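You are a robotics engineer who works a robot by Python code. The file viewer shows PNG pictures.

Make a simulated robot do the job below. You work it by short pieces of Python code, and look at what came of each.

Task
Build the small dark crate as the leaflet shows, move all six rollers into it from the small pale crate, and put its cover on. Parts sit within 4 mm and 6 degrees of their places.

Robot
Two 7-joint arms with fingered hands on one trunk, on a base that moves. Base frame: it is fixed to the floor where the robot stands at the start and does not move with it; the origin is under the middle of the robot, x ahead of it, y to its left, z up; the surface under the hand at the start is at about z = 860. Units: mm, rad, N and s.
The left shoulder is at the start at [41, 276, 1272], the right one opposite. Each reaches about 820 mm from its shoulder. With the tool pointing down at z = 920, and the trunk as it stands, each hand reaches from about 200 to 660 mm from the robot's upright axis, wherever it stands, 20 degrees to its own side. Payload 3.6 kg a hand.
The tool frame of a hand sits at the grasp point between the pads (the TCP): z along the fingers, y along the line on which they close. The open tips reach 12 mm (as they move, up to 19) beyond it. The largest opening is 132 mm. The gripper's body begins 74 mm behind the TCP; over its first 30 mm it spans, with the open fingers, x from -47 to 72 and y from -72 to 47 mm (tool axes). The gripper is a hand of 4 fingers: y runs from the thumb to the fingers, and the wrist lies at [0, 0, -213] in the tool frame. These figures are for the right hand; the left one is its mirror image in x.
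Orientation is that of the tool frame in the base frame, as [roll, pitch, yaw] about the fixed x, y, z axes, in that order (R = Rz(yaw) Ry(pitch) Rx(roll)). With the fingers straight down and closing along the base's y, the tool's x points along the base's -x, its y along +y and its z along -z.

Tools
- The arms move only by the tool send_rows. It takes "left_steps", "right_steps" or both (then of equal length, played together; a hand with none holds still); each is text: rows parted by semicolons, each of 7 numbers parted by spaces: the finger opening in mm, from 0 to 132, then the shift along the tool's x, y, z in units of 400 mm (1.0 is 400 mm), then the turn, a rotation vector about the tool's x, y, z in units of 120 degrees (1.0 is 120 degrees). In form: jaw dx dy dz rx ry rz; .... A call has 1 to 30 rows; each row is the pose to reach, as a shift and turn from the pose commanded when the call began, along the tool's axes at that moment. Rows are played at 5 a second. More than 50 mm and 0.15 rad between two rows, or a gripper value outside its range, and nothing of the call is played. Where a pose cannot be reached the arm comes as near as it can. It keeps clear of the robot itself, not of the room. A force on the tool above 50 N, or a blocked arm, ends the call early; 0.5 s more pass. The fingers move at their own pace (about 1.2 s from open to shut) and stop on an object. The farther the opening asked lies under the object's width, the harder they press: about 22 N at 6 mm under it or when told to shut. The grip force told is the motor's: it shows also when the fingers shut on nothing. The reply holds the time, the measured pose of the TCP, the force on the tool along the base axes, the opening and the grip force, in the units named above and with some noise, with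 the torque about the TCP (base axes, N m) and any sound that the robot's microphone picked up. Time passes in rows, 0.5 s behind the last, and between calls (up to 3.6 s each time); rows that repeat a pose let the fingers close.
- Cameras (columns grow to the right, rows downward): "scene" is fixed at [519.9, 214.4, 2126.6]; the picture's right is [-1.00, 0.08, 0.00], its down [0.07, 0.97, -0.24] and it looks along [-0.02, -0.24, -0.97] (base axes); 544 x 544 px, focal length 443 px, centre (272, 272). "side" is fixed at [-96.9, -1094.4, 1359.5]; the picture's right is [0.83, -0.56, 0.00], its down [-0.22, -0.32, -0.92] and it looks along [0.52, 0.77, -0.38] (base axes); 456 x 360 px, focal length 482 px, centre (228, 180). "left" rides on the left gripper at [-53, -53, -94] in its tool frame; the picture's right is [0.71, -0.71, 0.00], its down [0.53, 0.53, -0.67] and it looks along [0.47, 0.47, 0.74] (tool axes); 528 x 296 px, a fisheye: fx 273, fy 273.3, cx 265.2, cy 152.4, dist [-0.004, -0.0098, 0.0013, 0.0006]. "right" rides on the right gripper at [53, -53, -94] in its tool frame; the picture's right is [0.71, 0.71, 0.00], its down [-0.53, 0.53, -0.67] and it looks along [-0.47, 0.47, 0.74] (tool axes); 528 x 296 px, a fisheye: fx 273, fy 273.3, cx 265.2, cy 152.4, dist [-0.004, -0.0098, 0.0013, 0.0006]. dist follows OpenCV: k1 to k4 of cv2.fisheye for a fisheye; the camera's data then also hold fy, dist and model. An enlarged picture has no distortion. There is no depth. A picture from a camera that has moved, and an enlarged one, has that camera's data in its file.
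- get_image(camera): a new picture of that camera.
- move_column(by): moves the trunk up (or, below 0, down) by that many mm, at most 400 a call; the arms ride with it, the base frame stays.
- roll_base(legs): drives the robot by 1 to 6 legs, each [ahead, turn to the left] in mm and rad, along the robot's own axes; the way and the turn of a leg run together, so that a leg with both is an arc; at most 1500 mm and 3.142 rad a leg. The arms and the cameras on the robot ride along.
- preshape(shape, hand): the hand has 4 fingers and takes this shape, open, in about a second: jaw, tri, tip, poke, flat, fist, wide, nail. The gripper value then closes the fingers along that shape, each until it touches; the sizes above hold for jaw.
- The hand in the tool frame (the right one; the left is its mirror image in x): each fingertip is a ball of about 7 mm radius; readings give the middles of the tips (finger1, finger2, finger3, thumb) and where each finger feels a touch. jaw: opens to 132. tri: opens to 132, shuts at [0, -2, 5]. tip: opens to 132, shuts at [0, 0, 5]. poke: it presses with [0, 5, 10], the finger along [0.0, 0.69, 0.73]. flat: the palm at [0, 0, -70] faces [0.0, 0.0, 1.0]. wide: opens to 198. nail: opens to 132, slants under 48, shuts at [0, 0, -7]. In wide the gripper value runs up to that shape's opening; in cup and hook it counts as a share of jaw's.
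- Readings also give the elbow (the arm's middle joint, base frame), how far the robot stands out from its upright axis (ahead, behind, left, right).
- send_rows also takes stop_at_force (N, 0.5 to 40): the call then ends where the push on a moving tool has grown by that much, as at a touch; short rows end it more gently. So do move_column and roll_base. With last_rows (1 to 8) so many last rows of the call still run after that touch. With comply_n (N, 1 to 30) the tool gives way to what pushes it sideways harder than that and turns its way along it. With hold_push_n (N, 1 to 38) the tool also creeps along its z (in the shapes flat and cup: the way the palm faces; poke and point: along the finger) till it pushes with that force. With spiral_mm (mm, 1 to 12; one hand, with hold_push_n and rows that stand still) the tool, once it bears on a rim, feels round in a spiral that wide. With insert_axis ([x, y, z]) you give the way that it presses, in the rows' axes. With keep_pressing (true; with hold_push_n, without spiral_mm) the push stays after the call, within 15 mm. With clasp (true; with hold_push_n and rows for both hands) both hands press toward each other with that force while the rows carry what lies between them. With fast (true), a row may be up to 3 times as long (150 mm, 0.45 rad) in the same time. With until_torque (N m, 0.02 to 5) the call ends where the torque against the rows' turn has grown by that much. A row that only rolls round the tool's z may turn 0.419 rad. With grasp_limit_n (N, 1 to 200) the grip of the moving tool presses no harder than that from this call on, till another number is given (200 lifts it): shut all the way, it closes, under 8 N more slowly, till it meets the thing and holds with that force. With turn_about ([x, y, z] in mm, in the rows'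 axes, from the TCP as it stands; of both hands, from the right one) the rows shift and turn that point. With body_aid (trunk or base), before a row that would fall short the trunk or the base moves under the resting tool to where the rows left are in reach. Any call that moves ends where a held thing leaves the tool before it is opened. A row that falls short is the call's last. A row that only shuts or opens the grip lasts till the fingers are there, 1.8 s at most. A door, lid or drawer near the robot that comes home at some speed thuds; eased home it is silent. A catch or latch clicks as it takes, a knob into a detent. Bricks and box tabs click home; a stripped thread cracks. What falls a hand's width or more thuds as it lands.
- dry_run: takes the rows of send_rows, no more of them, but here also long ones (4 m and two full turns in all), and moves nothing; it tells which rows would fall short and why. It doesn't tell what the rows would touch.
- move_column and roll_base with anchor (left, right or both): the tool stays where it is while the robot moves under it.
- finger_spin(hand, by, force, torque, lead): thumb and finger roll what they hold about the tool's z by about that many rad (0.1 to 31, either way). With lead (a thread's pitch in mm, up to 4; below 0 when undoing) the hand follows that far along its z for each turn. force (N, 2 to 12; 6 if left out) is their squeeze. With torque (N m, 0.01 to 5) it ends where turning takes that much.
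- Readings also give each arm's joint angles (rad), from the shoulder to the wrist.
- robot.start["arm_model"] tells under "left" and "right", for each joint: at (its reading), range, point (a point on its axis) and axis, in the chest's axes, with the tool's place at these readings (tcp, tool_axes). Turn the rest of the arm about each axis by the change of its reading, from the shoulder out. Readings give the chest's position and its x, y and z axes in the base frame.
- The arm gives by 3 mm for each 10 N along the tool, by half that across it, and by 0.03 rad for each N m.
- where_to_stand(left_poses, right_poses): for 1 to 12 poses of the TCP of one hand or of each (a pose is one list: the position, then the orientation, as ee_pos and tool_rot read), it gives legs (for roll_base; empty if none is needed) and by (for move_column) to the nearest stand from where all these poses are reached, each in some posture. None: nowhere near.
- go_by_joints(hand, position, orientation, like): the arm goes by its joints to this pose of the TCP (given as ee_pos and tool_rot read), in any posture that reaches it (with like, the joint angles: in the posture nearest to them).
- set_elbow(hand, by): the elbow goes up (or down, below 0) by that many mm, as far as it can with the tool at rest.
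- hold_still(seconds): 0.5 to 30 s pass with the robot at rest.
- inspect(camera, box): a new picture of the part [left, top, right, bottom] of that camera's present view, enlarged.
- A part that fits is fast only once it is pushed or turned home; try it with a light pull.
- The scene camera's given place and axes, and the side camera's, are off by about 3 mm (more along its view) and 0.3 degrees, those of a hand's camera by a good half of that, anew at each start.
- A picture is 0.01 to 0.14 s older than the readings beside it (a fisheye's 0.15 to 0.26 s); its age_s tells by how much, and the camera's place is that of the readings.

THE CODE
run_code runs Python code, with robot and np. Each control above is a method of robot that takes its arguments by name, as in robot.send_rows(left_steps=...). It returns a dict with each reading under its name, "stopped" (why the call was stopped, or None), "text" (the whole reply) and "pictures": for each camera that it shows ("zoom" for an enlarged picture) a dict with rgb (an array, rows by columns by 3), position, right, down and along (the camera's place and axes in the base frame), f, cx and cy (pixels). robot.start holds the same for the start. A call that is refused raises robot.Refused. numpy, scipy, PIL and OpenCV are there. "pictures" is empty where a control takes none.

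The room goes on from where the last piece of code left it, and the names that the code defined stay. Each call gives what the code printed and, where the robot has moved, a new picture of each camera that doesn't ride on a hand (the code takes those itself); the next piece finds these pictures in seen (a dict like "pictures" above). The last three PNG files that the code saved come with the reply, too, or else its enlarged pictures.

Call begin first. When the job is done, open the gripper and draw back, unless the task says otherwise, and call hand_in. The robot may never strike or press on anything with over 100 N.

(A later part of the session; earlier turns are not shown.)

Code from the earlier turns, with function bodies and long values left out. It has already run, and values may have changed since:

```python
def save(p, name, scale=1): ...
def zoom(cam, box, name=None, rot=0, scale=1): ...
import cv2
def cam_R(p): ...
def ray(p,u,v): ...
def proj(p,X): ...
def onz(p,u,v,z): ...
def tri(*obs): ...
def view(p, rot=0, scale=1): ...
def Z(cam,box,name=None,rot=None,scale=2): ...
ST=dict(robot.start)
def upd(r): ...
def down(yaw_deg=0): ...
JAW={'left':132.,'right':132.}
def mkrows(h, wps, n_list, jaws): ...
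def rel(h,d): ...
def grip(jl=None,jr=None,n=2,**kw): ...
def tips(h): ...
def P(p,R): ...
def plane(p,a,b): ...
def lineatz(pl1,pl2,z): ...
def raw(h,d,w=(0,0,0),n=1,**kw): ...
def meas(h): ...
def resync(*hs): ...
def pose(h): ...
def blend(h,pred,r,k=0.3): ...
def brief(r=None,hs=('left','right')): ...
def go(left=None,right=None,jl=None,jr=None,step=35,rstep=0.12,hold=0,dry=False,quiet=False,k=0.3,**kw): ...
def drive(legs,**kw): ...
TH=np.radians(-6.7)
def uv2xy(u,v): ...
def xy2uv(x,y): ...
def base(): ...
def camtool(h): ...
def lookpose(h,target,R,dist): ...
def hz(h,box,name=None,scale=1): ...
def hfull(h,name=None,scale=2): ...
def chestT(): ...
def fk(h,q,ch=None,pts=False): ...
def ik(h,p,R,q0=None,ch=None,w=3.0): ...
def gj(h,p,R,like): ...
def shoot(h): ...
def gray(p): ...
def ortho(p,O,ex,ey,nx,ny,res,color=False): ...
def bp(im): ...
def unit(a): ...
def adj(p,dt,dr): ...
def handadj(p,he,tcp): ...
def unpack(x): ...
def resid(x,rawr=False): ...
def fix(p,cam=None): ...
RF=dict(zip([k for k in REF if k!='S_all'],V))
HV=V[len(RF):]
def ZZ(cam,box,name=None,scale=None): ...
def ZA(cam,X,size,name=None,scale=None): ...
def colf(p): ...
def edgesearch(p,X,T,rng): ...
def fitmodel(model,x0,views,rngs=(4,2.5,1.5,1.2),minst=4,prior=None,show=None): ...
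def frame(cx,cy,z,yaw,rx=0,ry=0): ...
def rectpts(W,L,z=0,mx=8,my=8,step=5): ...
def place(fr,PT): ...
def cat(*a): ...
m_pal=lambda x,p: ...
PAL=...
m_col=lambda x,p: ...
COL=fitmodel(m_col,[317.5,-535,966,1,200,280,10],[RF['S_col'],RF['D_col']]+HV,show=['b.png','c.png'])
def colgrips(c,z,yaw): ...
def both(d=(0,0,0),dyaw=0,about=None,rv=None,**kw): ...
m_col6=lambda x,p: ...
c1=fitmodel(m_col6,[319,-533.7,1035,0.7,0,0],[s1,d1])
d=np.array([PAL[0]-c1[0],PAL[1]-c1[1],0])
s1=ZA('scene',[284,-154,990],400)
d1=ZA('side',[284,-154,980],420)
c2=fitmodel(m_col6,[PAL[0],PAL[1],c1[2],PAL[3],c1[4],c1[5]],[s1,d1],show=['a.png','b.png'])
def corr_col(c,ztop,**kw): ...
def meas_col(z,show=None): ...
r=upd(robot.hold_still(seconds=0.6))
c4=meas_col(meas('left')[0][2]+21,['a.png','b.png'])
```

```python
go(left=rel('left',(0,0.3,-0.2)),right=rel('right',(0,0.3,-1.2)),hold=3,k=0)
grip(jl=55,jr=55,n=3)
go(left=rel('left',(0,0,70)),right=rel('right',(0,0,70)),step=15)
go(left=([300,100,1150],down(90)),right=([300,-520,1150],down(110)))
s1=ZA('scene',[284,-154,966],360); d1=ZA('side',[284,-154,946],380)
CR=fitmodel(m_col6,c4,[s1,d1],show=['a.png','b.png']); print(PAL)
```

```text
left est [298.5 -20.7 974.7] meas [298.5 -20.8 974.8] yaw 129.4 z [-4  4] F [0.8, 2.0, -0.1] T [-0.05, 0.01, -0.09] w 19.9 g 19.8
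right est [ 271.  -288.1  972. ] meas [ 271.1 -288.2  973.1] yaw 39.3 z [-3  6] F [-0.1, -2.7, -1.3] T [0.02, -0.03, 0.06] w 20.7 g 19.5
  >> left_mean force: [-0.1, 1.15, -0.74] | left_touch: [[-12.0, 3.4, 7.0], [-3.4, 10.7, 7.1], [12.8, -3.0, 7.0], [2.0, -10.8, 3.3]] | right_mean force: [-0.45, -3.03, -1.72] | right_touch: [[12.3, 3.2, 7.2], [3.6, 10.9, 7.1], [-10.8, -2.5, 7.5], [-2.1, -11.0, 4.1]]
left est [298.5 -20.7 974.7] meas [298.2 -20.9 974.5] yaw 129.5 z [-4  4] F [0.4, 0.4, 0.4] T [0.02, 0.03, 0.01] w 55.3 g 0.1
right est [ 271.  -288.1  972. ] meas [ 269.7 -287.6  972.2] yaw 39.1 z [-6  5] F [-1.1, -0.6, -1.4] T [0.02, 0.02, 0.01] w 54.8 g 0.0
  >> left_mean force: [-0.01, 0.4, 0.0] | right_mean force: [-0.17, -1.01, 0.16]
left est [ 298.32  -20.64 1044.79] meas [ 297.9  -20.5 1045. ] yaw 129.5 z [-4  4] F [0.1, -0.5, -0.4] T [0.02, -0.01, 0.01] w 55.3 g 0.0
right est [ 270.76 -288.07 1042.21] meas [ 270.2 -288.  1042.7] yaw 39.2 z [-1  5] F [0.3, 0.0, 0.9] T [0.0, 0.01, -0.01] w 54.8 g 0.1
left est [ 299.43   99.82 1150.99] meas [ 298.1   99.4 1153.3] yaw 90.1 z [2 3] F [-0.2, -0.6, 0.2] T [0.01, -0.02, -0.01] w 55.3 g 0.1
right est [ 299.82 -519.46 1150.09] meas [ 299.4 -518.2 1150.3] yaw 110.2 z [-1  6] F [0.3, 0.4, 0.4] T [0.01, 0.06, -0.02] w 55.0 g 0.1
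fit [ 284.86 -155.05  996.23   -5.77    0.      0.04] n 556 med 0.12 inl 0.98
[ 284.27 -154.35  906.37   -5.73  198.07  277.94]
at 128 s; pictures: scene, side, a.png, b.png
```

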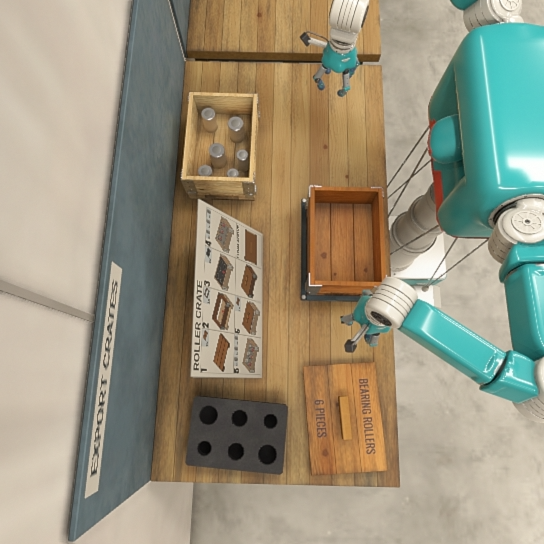

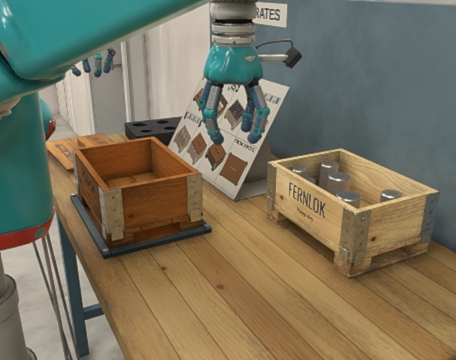

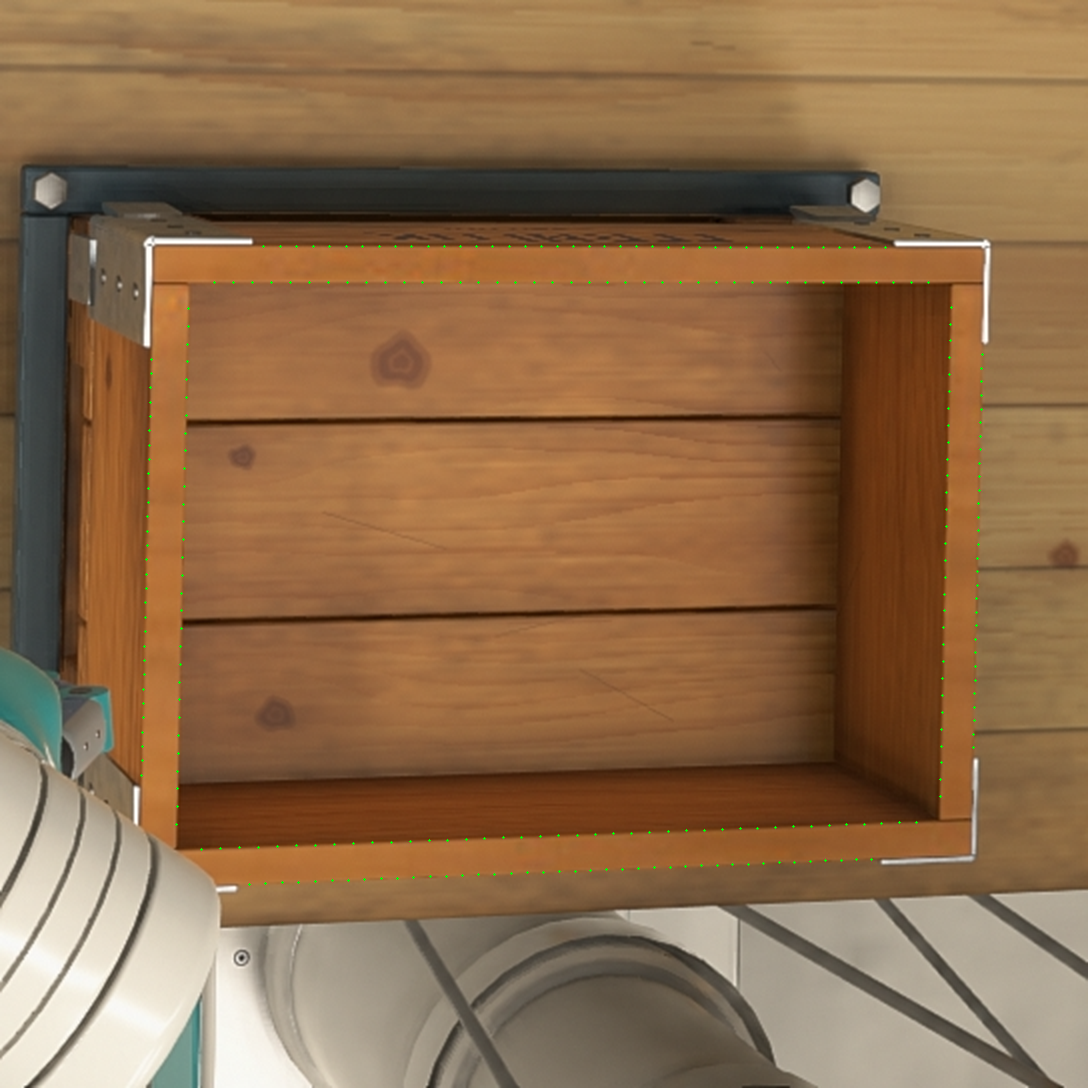

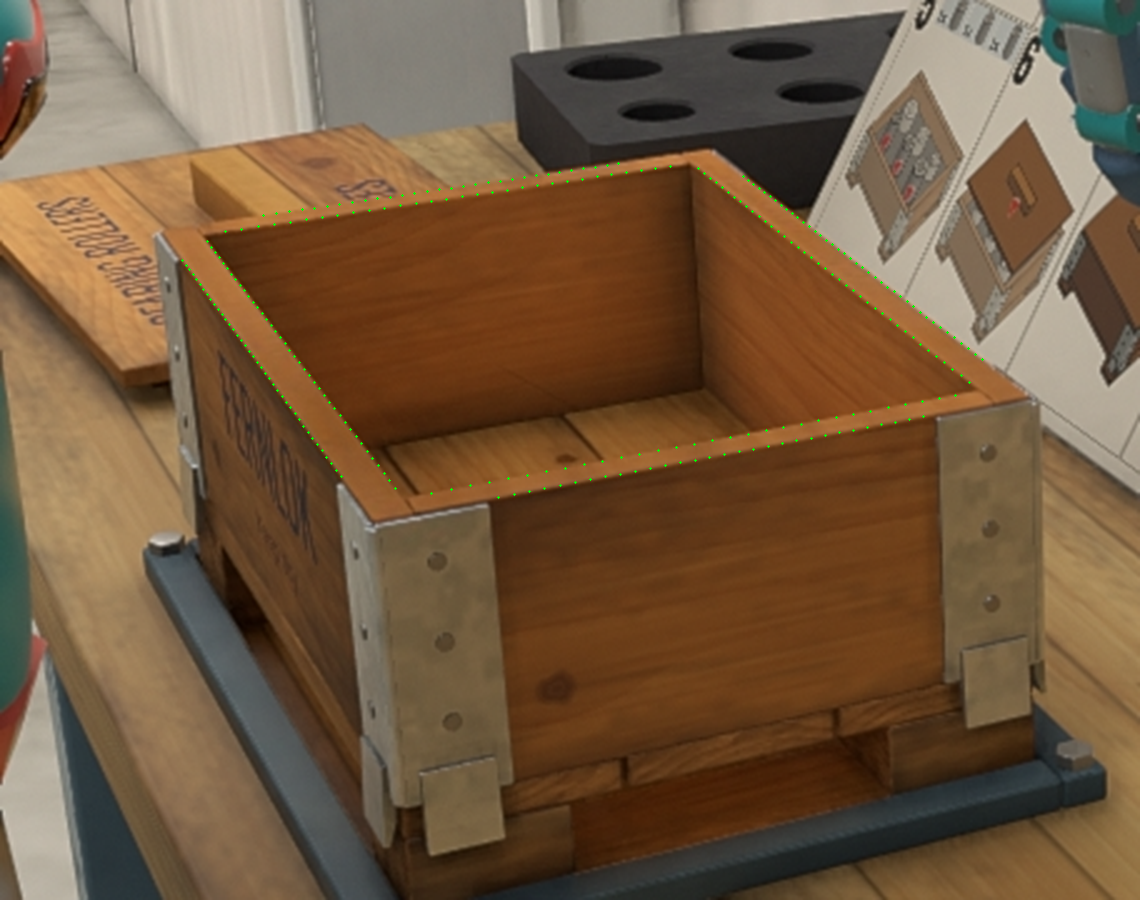

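```python
def circ(c,r,z=0,n=36):
    a=np.linspace(0,2*np.pi,n,endpoint=False)
    return np.c_[c[0]+r*np.cos(a),c[1]+r*np.sin(a),np.full(n,z)],np.c_[-np.sin(a),np.cos(a),np.zeros(n)]
Sf=RF['S_foam']; Df=RF['D_cov']
print(tri((Sf,663,828),(Df,805,325)),tri((Sf,374,803),(Df,757,276)))
hp=[(428,256),(401,528),(374,803),(716,289),(690,558),(663,828)]
H0=np.array([onz(Sf,*uv,907) for uv in hp]); print(H0)
for uv in [(301,89),(865,163),(884,186),(811,963),(785,984),(218,939),(198,917),(280,105)]: print(onz(Sf,*uv,907))
# local frame: y along the long side (local +y = far end now), x across
def m_foam(x,p):
    W,L,px,py,r1,r2,r3=x[4:11]
    return place(frame(*x[:4]),cat(rectpts(W,L,mx=12,my=12),circ((px,py),r3),circ((px,0),r2),circ((px,-py),r1),circ((-px,py),r1),circ((-px,0),r2),circ((-px,-py),r3)))
cen=H0.mean(0); dv=(H0[0]+H0[3]-H0[2]-H0[5]); yaw=np.degrees(np.arctan2(dv[1],dv[0]))-90
FO=fitmodel(m_foam,[cen[0],cen[1],907,yaw,171,251,41,82,18,21,24],[Sf,Df,RF['D_leaf']],rngs=(3,2,1.2,1),minst=2,show=['a.png','b.png'])
```

```text
(array([527.75, 309.95, 905.57]), array([0.34, 0.34])) (array([541.49, 390.08, 905.97]), array([0.12, 0.12]))
[[701.72 362.48 907.  ]
 [621.97 376.17 907.  ]
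 [541.58 389.89 907.  ]
 [688.56 282.04 907.  ]
 [608.33 295.74 907.  ]
 [528.05 309.7  907.  ]]
[751.98 393.62 907.  ]
[724.86 235.96 907.  ]
[717.7  230.94 907.  ]
[484.07 270.4  907.  ]
[478.38 278.4  907.  ]
[505.15 435.43 907.  ]
[512.   440.31 907.  ]
[747.47 399.71 907.  ]
fit [615.05 335.97 905.74 -99.73 171.46 250.99  40.78  81.58  17.55  20.54  23.5 ] n 676 med 0.12 inl 0.91
at 128 s; pictures: a.png, b.png
```

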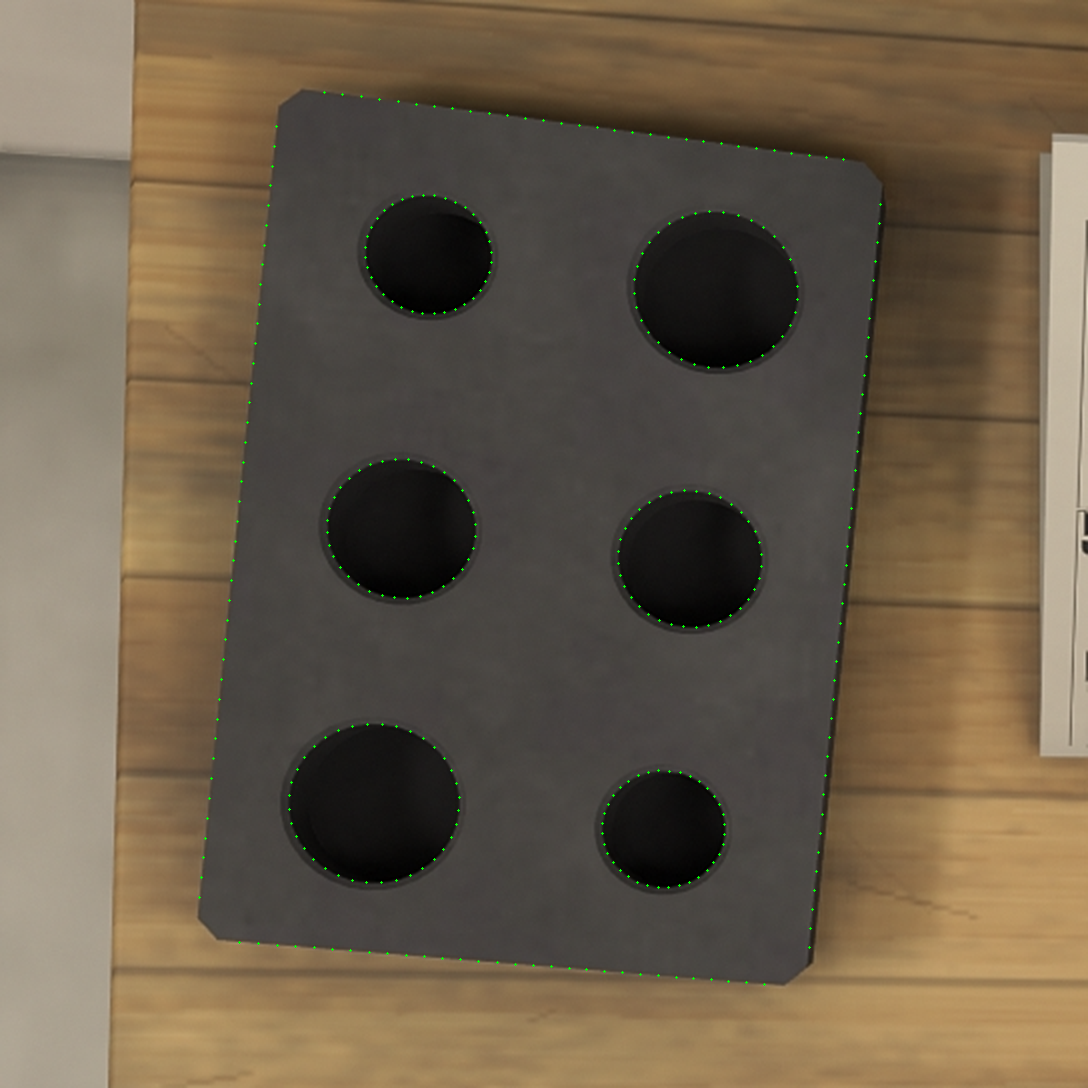

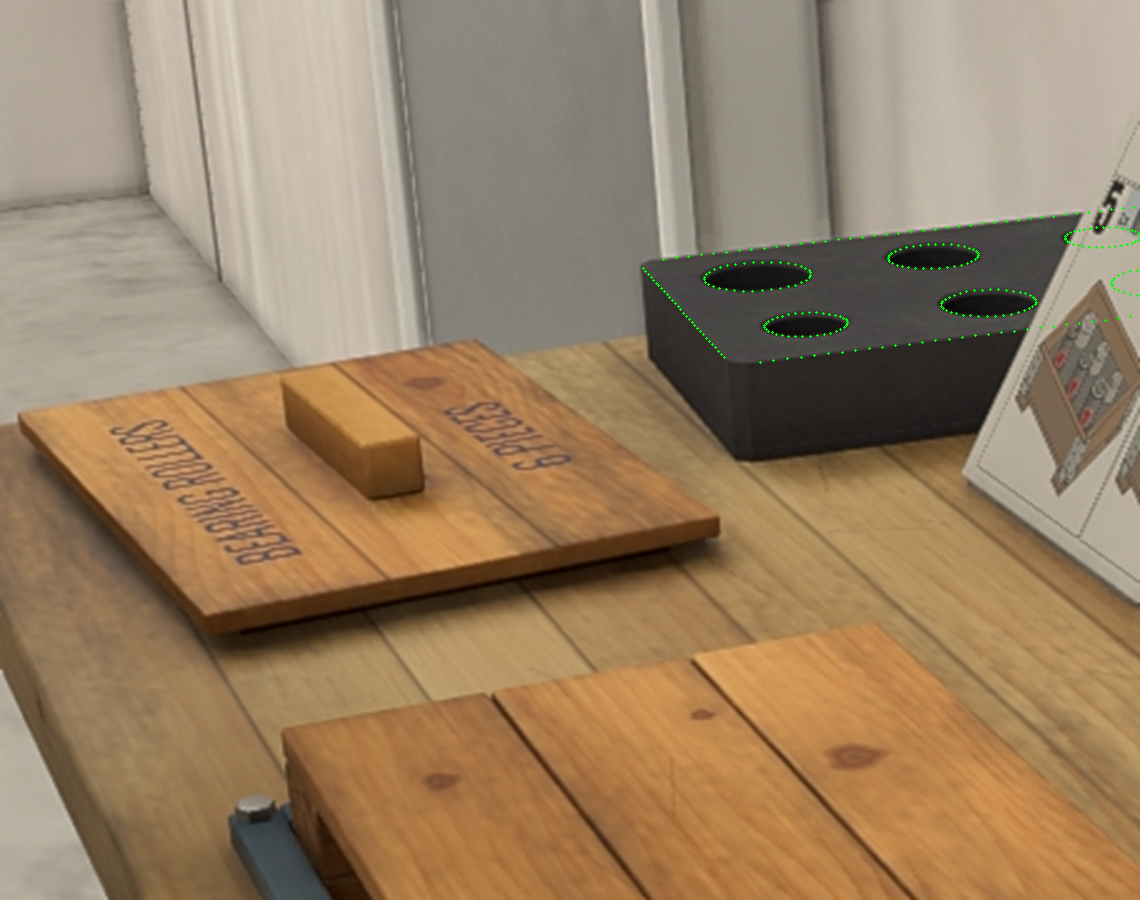

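```python
Sp=ZA('scene',[610,-480,975],300); Dp=ZA('side',[610,-480,960],330)
PC=fitmodel(m_col,[610,-481,996,-6.3,198.4,278.3,11.4],[Sp,Dp,RF['S_pale'],RF['D_pale']]+HV,show=['a.png'])
Sp0=RF['S_pale']
RO={}
for n,uv,r0 in [('FL',(325,376),19),('FM',(502,473),22),('FR',(806,402),19),('NL',(303,608),16),('NM',(461,689),16),('NR',(724,631),22)]:
    c=onz(Sp0,*uv,981.5)
    m=lambda x,p: cat(circ(x[:2],x[3],x[2]),circ(x[:2],x[4],x[2]))
    RO[n]=fitmodel(m,[c[0],c[1],981.5,r0-0.5,r0*0.56],[Sp,Sp0,Dp,RF['D_pale']],rngs=(2,1.2,1),prior=[5,5,1,2,2])
    fr=frame(*PC[:4]); print(n,fr[1].inv().apply(RO[n][:3]-fr[0]))
im,_=ortho(Sp,[PC[0],PC[1],981.5],frame(*PC[:4])[1].apply([0,-1,0]),frame(*PC[:4])[1].apply([-1,0,0]),1100,800,0.28,True); save(im,'b.png')
Sc=RF['S_cov']; Dc=RF['D_cov']
for uv in [(79,241),(993,174),(1029,772),(120,877)]: print(onz(Sc,*uv,879.3))
print('handle',tri((Sc,382,580),(Dc,281,378)),tri((Sc,745,543),(Dc,366,447)),tri((Sc,741,472),(Dc,420,435)))
```

```text
fit [ 609.25 -478.62  996.58   -6.44  197.76  277.72   10.61] n 2187 med 0.18 inl 0.87
fit [ 659.94 -379.59  980.78   18.46   10.93] n 235 med 0.09 inl 0.92
FL [ 39.26 104.09 -15.8 ]
fit [ 624.06 -443.42  980.76   21.34   12.58] n 236 med 0.09 inl 0.92
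FM [ 10.77  36.65 -15.82]
fit [ 643.16 -562.92  980.68   18.39   10.9 ] n 256 med 0.10 inl 0.90
FR [ 43.15 -79.97 -15.9 ]
fit [ 582.24 -365.64  980.8    15.46    9.33] n 232 med 0.08 inl 0.94
NL [-39.51 109.25 -15.78]
fit [ 551.82 -422.82  980.73   15.42    9.34] n 218 med 0.06 inl 0.93
NM [-63.32  49.01 -15.85]
fit [ 565.22 -524.65  980.77   21.43   12.6 ] n 243 med 0.09 inl 0.97
NR [-38.59 -50.68 -15.81]
[431.97 453.57 879.3 ]
[426.49 175.6  879.3 ]
[229.02 179.26 879.3 ]
[233.52 457.18 879.3 ]
handle (array([320.1 , 370.83, 901.9 ]), array([0.09, 0.09])) (array([318.75, 262.06, 902.74]), array([0.02, 0.02])) (array([340.94, 261.71, 903.64]), array([0.56, 0.56]))
at 128 s; pictures: a.png, b.png
```

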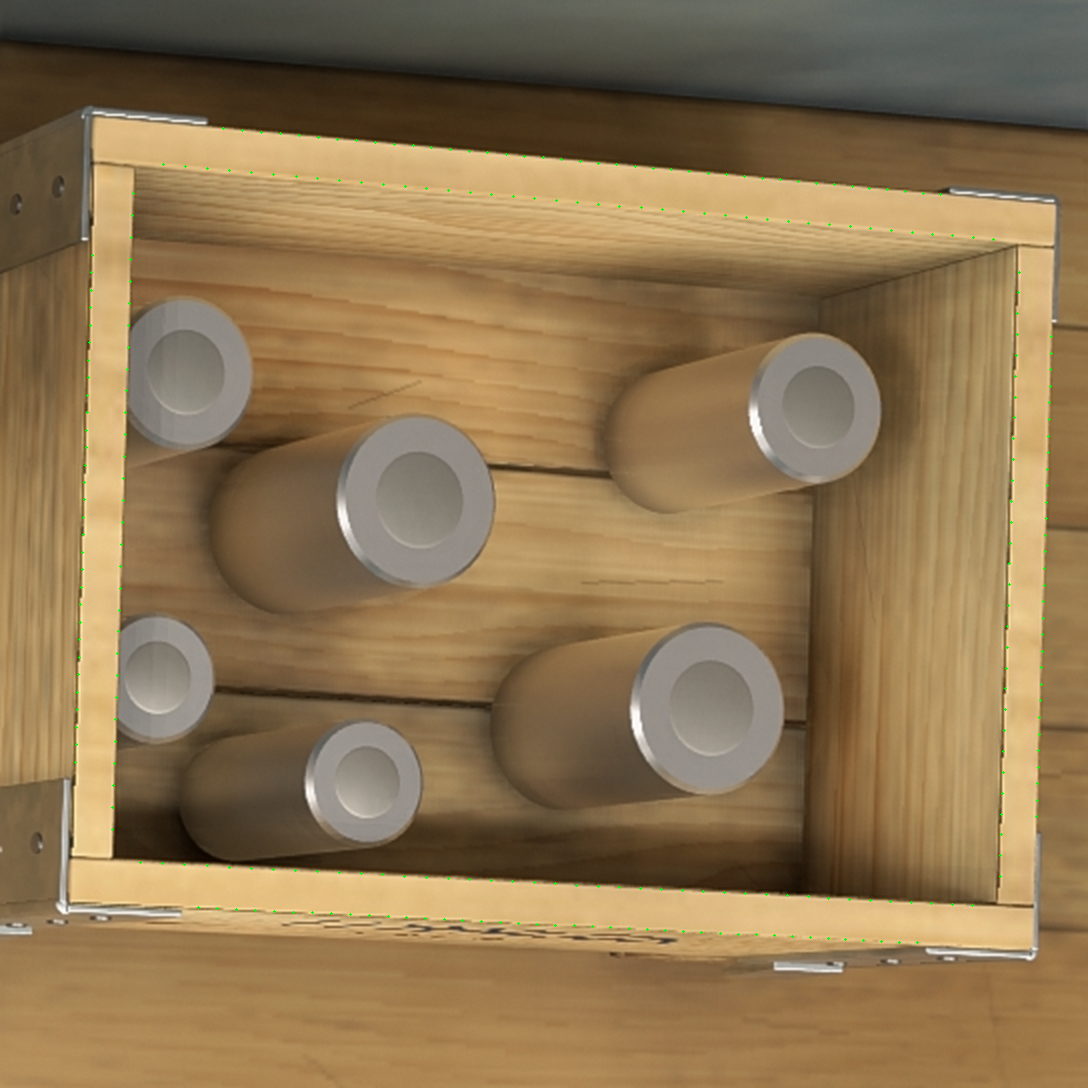

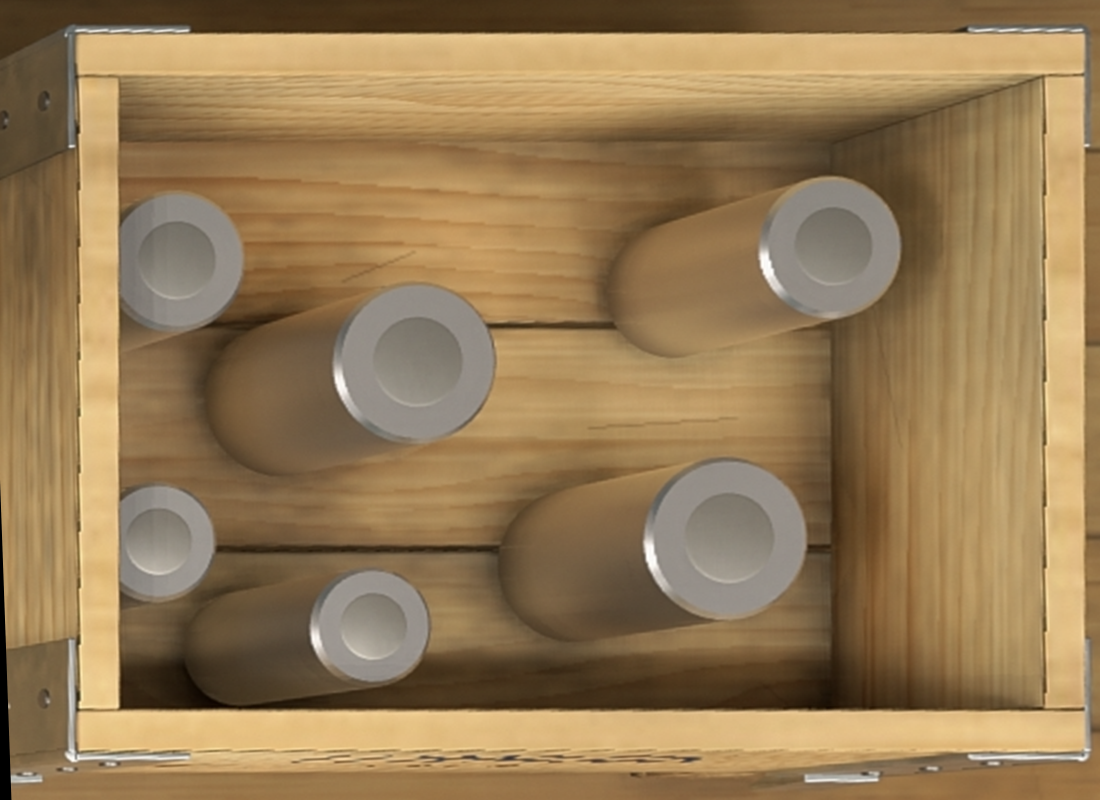

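```python
go(right=([300,-560,1150],down(53)))
def gridview(p,h,axis,name=None,res=0.25):
    P0,R=meas(h); e=R.apply(axis); ez=R.apply([0,0,1])
    if e@p['right']<0: e=-e
    nx,ny=881,481
    im,_=ortho(p,P0+ez*-35,e,ez,nx,ny,res,True); im=im.copy()
    for a in range(-110,111,10):
        x=int(round(440+a/res)); ov=im.copy(); cv2.line(ov,(x,0),(x,ny),(255,255,0) if a%50 else (255,0,0),1); im=cv2.addWeighted(ov,.45,im,.55,0)
    for z in range(-90,21,10):
        y=int(round(240+(z+35)/res)); ov=im.copy(); cv2.line(ov,(0,y),(nx,y),(255,255,0) if z%50 else (255,0,0),1); im=cv2.addWeighted(ov,.45,im,.55,0)
    return im
FG={}
upd(robot.preshape(shape='tip',hand='right'))
for w in (60,44,32):
    r=grip(jr=w,n=3); print(r['right_fingertips'])
    p=ZA('side',meas('right')[0]+[0,0,35],240); FG[w]=gridview(p,'right',[0,1,0])
go(right=([300,-560,1150],down(143)))
p=ZA('side',meas('right')[0]+[0,0,35],240); FG['side']=gridview(p,'right',[1,0,0])
save(np.vstack([FG[60],FG[44]]),'a.png',1.3); save(np.vstack([FG[32],FG['side']]),'b.png',1.3)
```

```text
right est [ 300.24 -559.58 1149.88] meas [ 300.8 -558.6 1149.6] yaw 52.9 z [ 2 -2] F [-0.6, 0.3, -0.4] T [0.01, 0.0, -0.02] w 55.0 g 0.1
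right est [ 300.24 -559.58 1149.88] meas [ 300.7 -558.4 1149.5] yaw 53.1 z [-1 -4] F [0.9, -0.4, 0.2] T [0.01, 0.03, 0.02] w 59.2 g 0.0
  >> left_mean force: [0.03, -0.15, 0.12] | right_mean force: [-0.07, -0.13, -0.28]
[[94.7, -0.2, -8.0], [-0.2, 36.2, 6.1], [-92.0, -0.3, -6.3], [1.0, -36.0, 5.8]]
right est [ 300.24 -559.58 1149.88] meas [ 300.7 -558.4 1149.5] yaw 53.1 z [-1 -4] F [0.0, -0.3, 0.4] T [-0.02, -0.04, 0.02] w 43.4 g 0.0
  >> left_mean force: [-0.02, 0.12, 0.21] | right_mean force: [0.27, -0.01, 0.01]
[[94.7, -0.2, -8.0], [0.0, 27.3, 5.1], [-91.0, 0.0, -5.2], [0.0, -27.9, 4.9]]
right est [ 300.24 -559.58 1149.88] meas [ 300.7 -558.4 1149.5] yaw 53.1 z [-1 -4] F [-0.3, 0.1, 0.7] T [-0.01, 0.04, 0.03] w 32.9 g 0.0
  >> left_mean force: [0.0, -0.12, 0.09] | right_mean force: [0.11, 0.29, 0.14]
[[97.1, 0.1, -9.8], [-0.1, 21.6, 5.1], [-94.3, 0.0, -7.5], [0.1, -23.4, 4.7]]
right est [ 300.24 -559.64 1149.79] meas [ 300.8 -558.8 1149.3] yaw 143.3 z [-2 -1] F [-0.2, 0.4, -0.3] T [-0.02, 0.01, 0.0] w 32.9 g 0.0
at 140 s; pictures: scene, side, a.png, b.png
```

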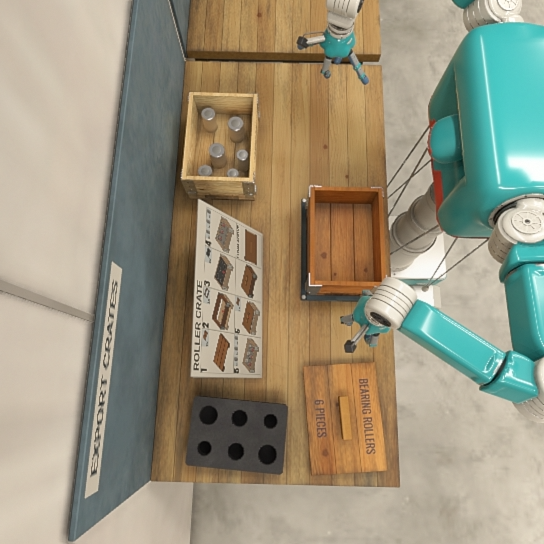

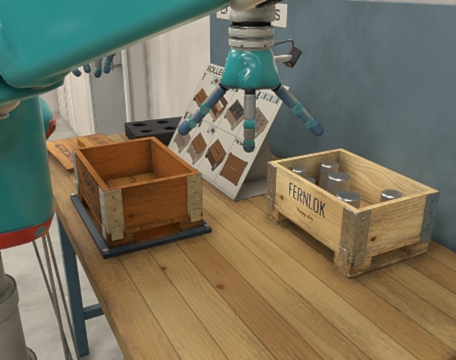

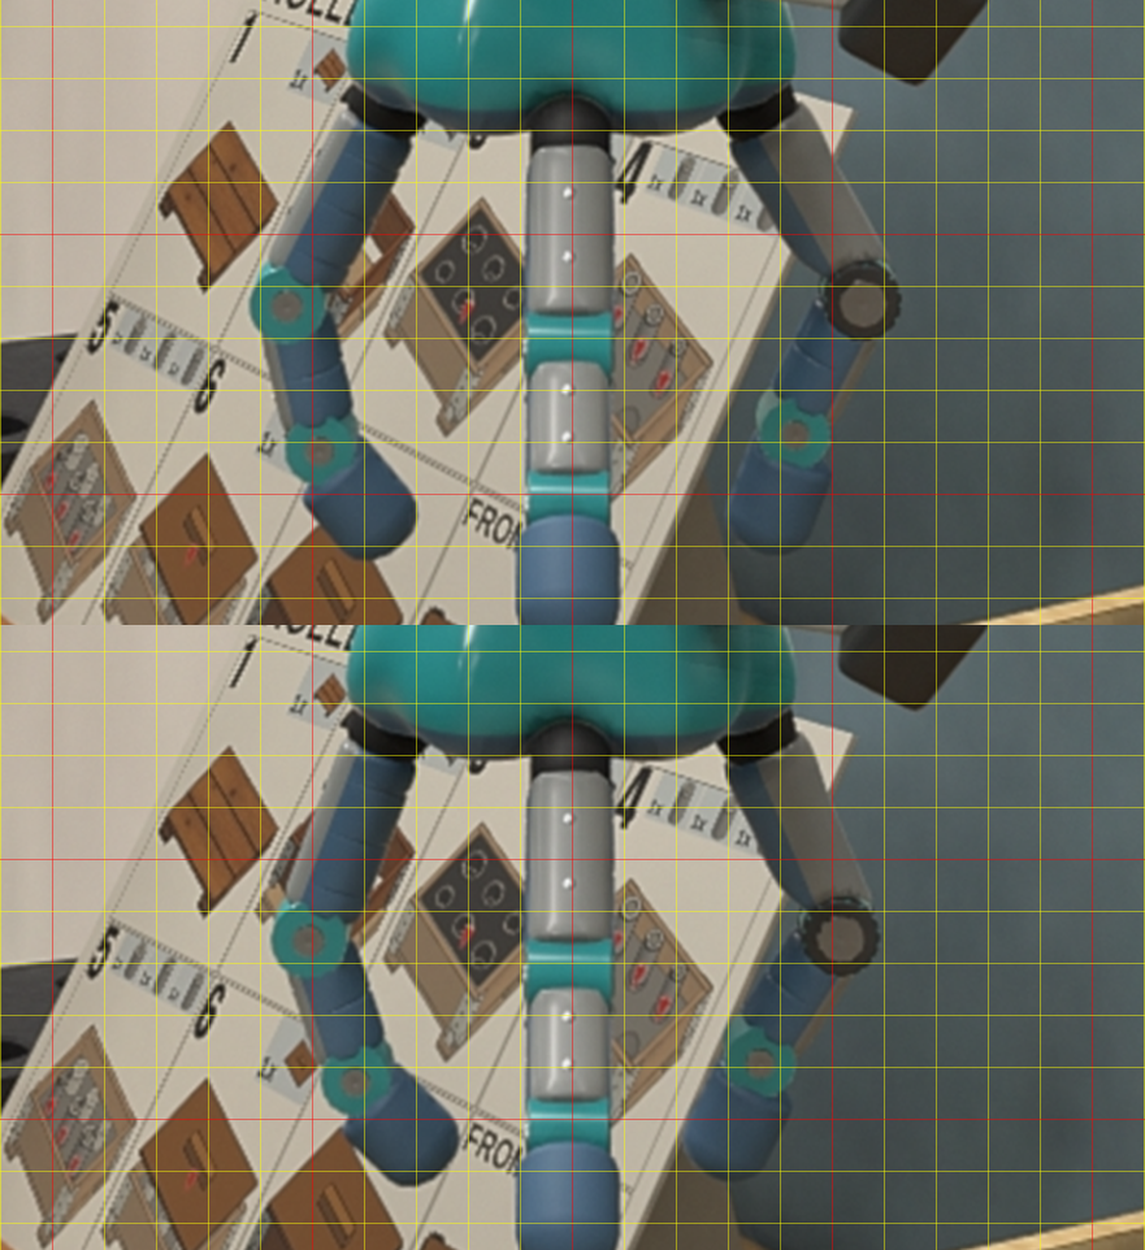

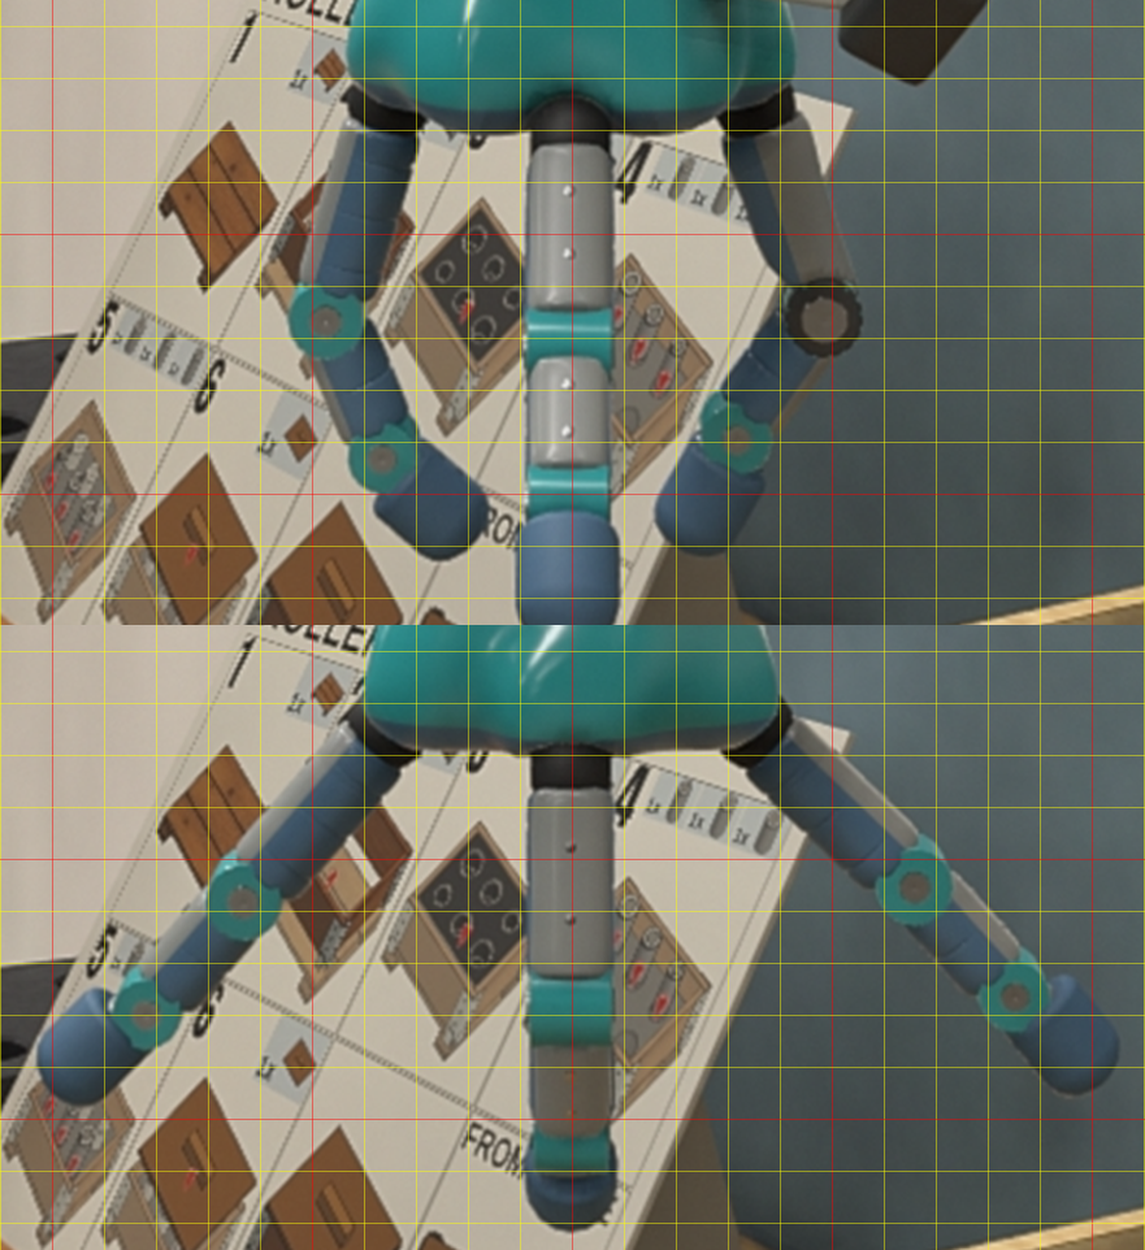

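```python
upd(robot.preshape(shape='jaw',hand='right')); JAW['right']=60
def relb(a,l,z,yaw):
    x,y,h=base(); c,s=np.cos(h),np.sin(h)
    return np.array([x+a*c-l*s,y+a*s+l*c,z]),down(yaw+np.degrees(h))
go(left=relb(330,230,1190,90),right=relb(330,-230,1190,135),jl=60,jr=60)
def wrap(a): return (a+np.pi)%(2*np.pi)-np.pi
def goto_v(vt,ub=-135):
    x,y,h=base(); u,v=xy2uv(x,y)
    drive([[float((ub-u)/np.cos(h-TH)),0]])
    x,y,h=base(); u,v=xy2uv(x,y); s=np.sign(vt-v)
    drive([[0,float(wrap(TH+s*np.pi/2-h))]])
    x,y,h=base(); u,v=xy2uv(x,y)
    drive([[float(abs(vt-v)),0]])
    x,y,h=base(); print('uv',xy2uv(x,y),np.degrees(h-TH))
goto_v(40)
drive([[0,float(wrap(TH-base()[2]))]]); print(xy2uv(*base()[:2]),np.degrees(base()[2]-TH))
```

```text
left est [ 277.82 -104.5  1189.85] meas [ 275.9 -105.  1189.5] yaw 84.8 z [-1  6] F [-0.6, -0.2, 0.2] T [-0.01, -0.01, 0.02] w 59.7 g 0.0
right est [ 237.08 -562.69 1189.7 ] meas [ 236.6 -563.3 1189. ] yaw 130.0 z [ 3 -1] F [0.5, -0.3, 0.5] T [-0.02, 0.01, 0.04] w 58.2 g 0.0
left est [ 178.7  -96.  1190. ] meas [ 178.7  -96.  1190. ] yaw 84.8 z [-2  4] F [-0.3, 0.4, 0.1] T [0.01, -0.02, 0.04] w 59.7 g 0.1
right est [ 137.3 -552.4 1188.5] meas [ 137.3 -552.4 1188.5] yaw 130.0 z [1 1] F [-0.3, 0.5, -0.2] T [0.03, 0.02, 0.01] w 59.4 g 0.0
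base [-171.0, -293.6, -0.096] chest [-167.2, -293.7, 1257.1] [0.9956, -0.0938, -0.007] [438.0, 255.0, 566.0, 566.0]
left est [-299.7   52.6 1190.1] meas [-299.7   52.6 1190.1] yaw 173.0 z [-6  4] F [1.4, 0.3, -0.5] T [0.03, 0.0, -0.02] w 59.7 g 0.0
right est [ 155.5   -2.9 1188.7] meas [ 155.5   -2.9 1188.7] yaw -141.8 z [1 4] F [0.7, 0.3, -0.4] T [0.02, -0.03, -0.01] w 59.4 g 0.0
base [-109.1, -295.8, 1.443] chest [-109.9, -300.5, 1256.0] [0.1229, 0.9924, -0.0051] [436.0, 253.0, 566.0, 566.0]
left est [-260.9  396.1 1188.7] meas [-260.9  396.1 1188.7] yaw 173.3 z [-5 -1] F [0.4, 0.1, 0.3] T [-0.02, -0.01, 0.02] w 59.7 g 0.0
right est [ 194.8  345.5 1188.7] meas [ 194.8  345.5 1188.7] yaw -141.4 z [2 2] F [-0.6, 0.1, 0.8] T [-0.01, 0.03, 0.02] w 59.4 g 0.0
base [-68.2, 42.6, 1.443] chest [-70.1, 46.0, 1256.5] [0.12, 0.9927, -0.0075] [439.0, 259.0, 567.0, 564.0]
uv [-72.7   34.35] 89.3778098373778
left est [ 280.8  308.9 1190.9] meas [ 280.8  308.9 1190.9] yaw 85.9 z [1 5] F [0.0, 0.2, 0.5] T [-0.01, 0.03, 0.02] w 59.7 g 0.1
right est [ 247.7 -149.2 1189.2] meas [ 247.7 -149.2 1189.2] yaw 131.1 z [ 1 -2] F [-0.5, -0.3, -0.5] T [0.02, 0.0, 0.02] w 59.4 g 0.1
base [-66.1, 103.7, -0.073] chest [-62.1, 105.5, 1257.3] [0.9971, -0.0753, -0.0057] [437.0, 250.0, 566.0, 566.0]
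[-77.75  95.28] 2.5174080955449907
at 157 s; pictures: scene, side
```

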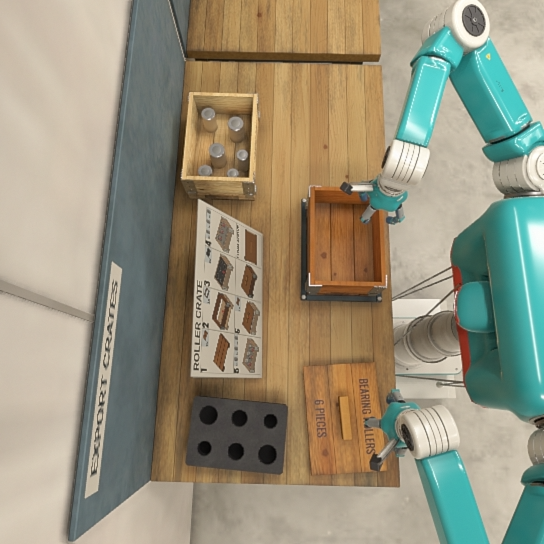

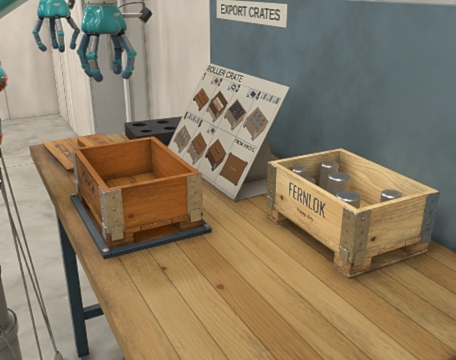

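```python
drive([[35,-0.12]]); print(xy2uv(*base()[:2]),np.degrees(base()[2]-TH))
fr=frame(*FO[:4]); GF=fr[0]+fr[1].apply([0,-FO[7]/2,0]); print(GF)
yawF=FO[3]+225
frC=frame(*CR[:4]); GC=frC[0]+frC[1].apply([0,FO[7]/2,0]); yawC=CR[3]+45; print(GC,yawF,yawC)
seq=[([GF[0]-100,GF[1],1100],down(yawF)),([GF[0],GF[1],1000],down(yawF)),([GF[0],GF[1],895],down(yawF)),([GF[0],GF[1],1060],down(yawF)),([380,330,1060],down(yawF)),([330,100,1060],down(yawC)),([GC[0],GC[1],1060],down(yawC)),([GC[0],GC[1],938],down(yawC))]
go(left=seq,step=150,rstep=0.5,dry=True)
for p,R in seq: print(ik('left',np.array(p),R))
```

```text
left est [ 337.3  266.  1190.6] meas [ 337.3  266.  1190.6] yaw 79.1 z [2 6] F [0.1, -0.3, -0.4] T [0.02, 0.01, 0.02] w 59.9 g 0.0
right est [ 251.2 -187.2 1188.2] meas [ 251.2 -187.2 1188.2] yaw 124.3 z [0 0] F [-0.2, 0.1, 0.3] T [-0.01, -0.01, 0.01] w 59.4 g 0.0
base [-27.2, 106.7, -0.19] chest [-28.1, 103.3, 1257.5] [0.9814, -0.1921, -0.0056] [437.0, 259.0, 566.0, 567.0]
[-39.46 102.8 ] -4.186198107485642
[574.84 342.86 905.74]
[ 288.96 -114.46  996.23] 125.27461734812002 39.229093118942586
left hand would fall short: row 14, 15 (row 14: the arm would meet the robot's body; short by 12.0 mm and 0.0 rad; the last pose is in reach with the trunk moved by -400.0 mm; with body_aid the robot looks for a place from which the rows are in reach)
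left fingertips at the last pose, as now bent (base frame): [[319.0, -92.0, 932.0], [267.0, -86.0, 932.0], [261.0, -139.0, 932.0], [313.0, -143.0, 932.0]]
(array([ 1.63,  1.32, -1.59,  1.83, -1.33,  1.37,  1.6 ]), np.float64(0.0019374853963576618))
(array([ 1.41,  1.02, -1.56,  1.28, -1.4 ,  1.29,  1.33]), np.float64(0.0014611419870307388))
(array([ 1.2 ,  0.88, -1.5 ,  1.13, -1.53,  1.17,  1.29]), np.float64(0.0010257449065418553))
(array([ 1.54,  1.06, -1.6 ,  1.31, -1.32,  1.36,  1.32]), np.float64(0.0019386779361385432))
(array([ 1.49,  1.41, -1.51,  2.22, -1.47,  1.31,  1.9 ]), np.float64(0.007812810053455342))
(array([ 1.79,  0.67, -1.61,  1.99, -1.39,  1.22,  0.92]), np.float64(0.001786592182612156))
(array([ 1.94, -0.02, -1.58,  1.18, -1.19,  1.28,  0.81]), np.float64(0.005978470452339256))
(array([ 1.63, -0.15, -1.62,  1.06, -1.47,  1.23,  0.82]), np.float64(0.009629024251718363))
at 158 s; pictures: scene, side
```

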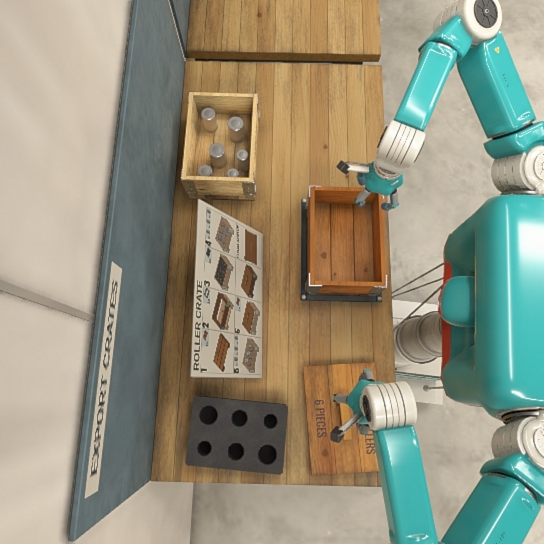

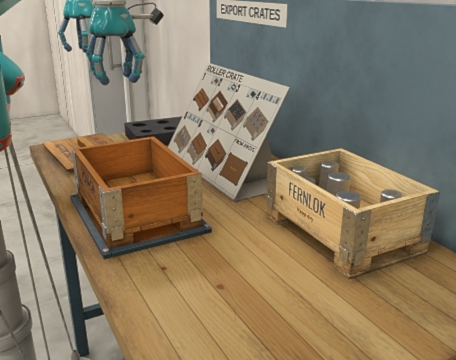

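```python
go(right=([150,-480,1190],down(110)))
go(left=seq,step=150,rstep=0.5,dry=True)
```

```text
right est [ 150.18 -480.   1190.24] meas [ 150.6 -480.  1190.8] yaw 110.3 z [ 2 -1] F [0.3, -0.4, 0.2] T [0.03, 0.03, 0.01] w 59.4 g 0.1
left hand would fall short: row 14, 15 (row 14: the arm would meet the robot's body; short by 12.0 mm and 0.0 rad; the last pose is in reach with the trunk moved by -350.0 mm; with body_aid the robot looks for a place from which the rows are in reach)
left fingertips at the last pose, as now bent (base frame): [[319.0, -92.0, 932.0], [267.0, -86.0, 932.0], [261.0, -139.0, 932.0], [313.0, -143.0, 932.0]]
at 161 s; pictures: scene, side
```

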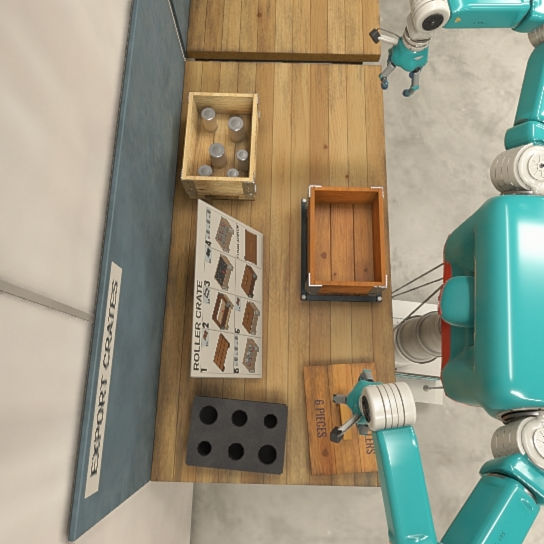

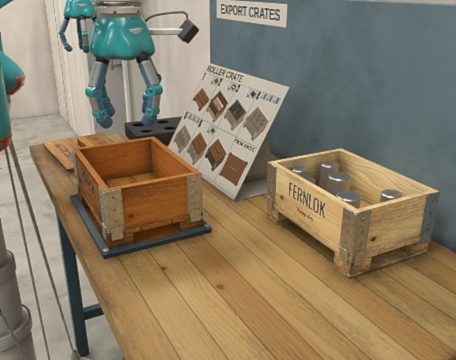

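```python
def uvh():
    x,y,h=base(); u,v=xy2uv(x,y); print('u,v,head',round(u),round(v),round(np.degrees(wrap(h-TH)),1)); return u,v,wrap(h-TH)
go(right=relb(330,-300,1190,135),quiet=True)
drive([[-60,0.21],[-150,0]]); uvh()
drive([[0,-0.35]]); u,v,h=uvh()
drive([[float((-45-u)/np.cos(h)),0]]); uvh()
go(right=([150,-520,1190],down(110)))
go(left=seq,step=150,rstep=0.5,dry=True)
```

```text
left est [  84.2  343.4 1190.2] meas [  84.2  343.4 1190.2] yaw 91.8 z [-2  6] F [0.2, 0.7, 1.0] T [-0.02, 0.01, 0.01] w 59.9 g 0.1
right est [ 104.4 -178.9 1190. ] meas [ 104.4 -178.9 1190. ] yaw 136.7 z [-1  2] F [0.7, -0.4, -0.4] T [0.02, 0.0, 0.02] w 59.4 g 0.1
base [-243.2, 105.5, 0.027] chest [-236.4, 104.3, 1256.7] [0.9996, 0.0281, -0.0077] [442.0, 258.0, 566.0, 605.0]
u,v,head -254 76 8.2
left est [ 144.9  233.4 1189.3] meas [ 144.9  233.4 1189.3] yaw 71.8 z [1 5] F [0.0, -0.4, 0.1] T [-0.01, 0.0, 0.0] w 59.9 g 0.0
right est [ -14.4 -263.5 1190.1] meas [ -14.4 -263.5 1190.1] yaw 116.7 z [1 2] F [-0.9, -0.1, 0.1] T [0.0, -0.02, -0.01] w 59.4 g 0.1
base [-240.1, 122.5, -0.322] chest [-235.7, 119.8, 1256.6] [0.949, -0.3154, -0.006] [440.0, 260.0, 566.0, 605.0]
u,v,head -253 94 -11.7
left est [ 347.4  160.3 1188.3] meas [ 347.4  160.3 1188.3] yaw 71.4 z [-1  5] F [0.5, -0.4, -0.3] T [-0.01, -0.01, -0.02] w 59.9 g 0.0
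right est [ 183.8 -335.6 1189.1] meas [ 183.8 -335.6 1189.1] yaw 116.3 z [-2  2] F [0.1, -0.2, -0.1] T [-0.01, 0.03, -0.01] w 59.4 g 0.1
base [-39.5, 51.7, -0.33] chest [-34.5, 48.4, 1258.4] [0.9468, -0.3217, -0.0071] [441.0, 251.0, 566.0, 604.0]
u,v,head -45 47 -12.2
right est [ 149.49 -519.7  1190.  ] meas [ 148.3 -519.  1190. ] yaw 109.8 z [ 0 -3] F [1.0, 0.5, 0.2] T [0.0, 0.0, -0.02] w 59.4 g 0.0
every row is in reach
left fingertips at the last pose, as now bent (base frame): [[318.0, -90.0, 933.0], [266.0, -85.0, 932.0], [261.0, -137.0, 932.0], [312.0, -142.0, 932.0]]
at 171 s; pictures: scene, side
```

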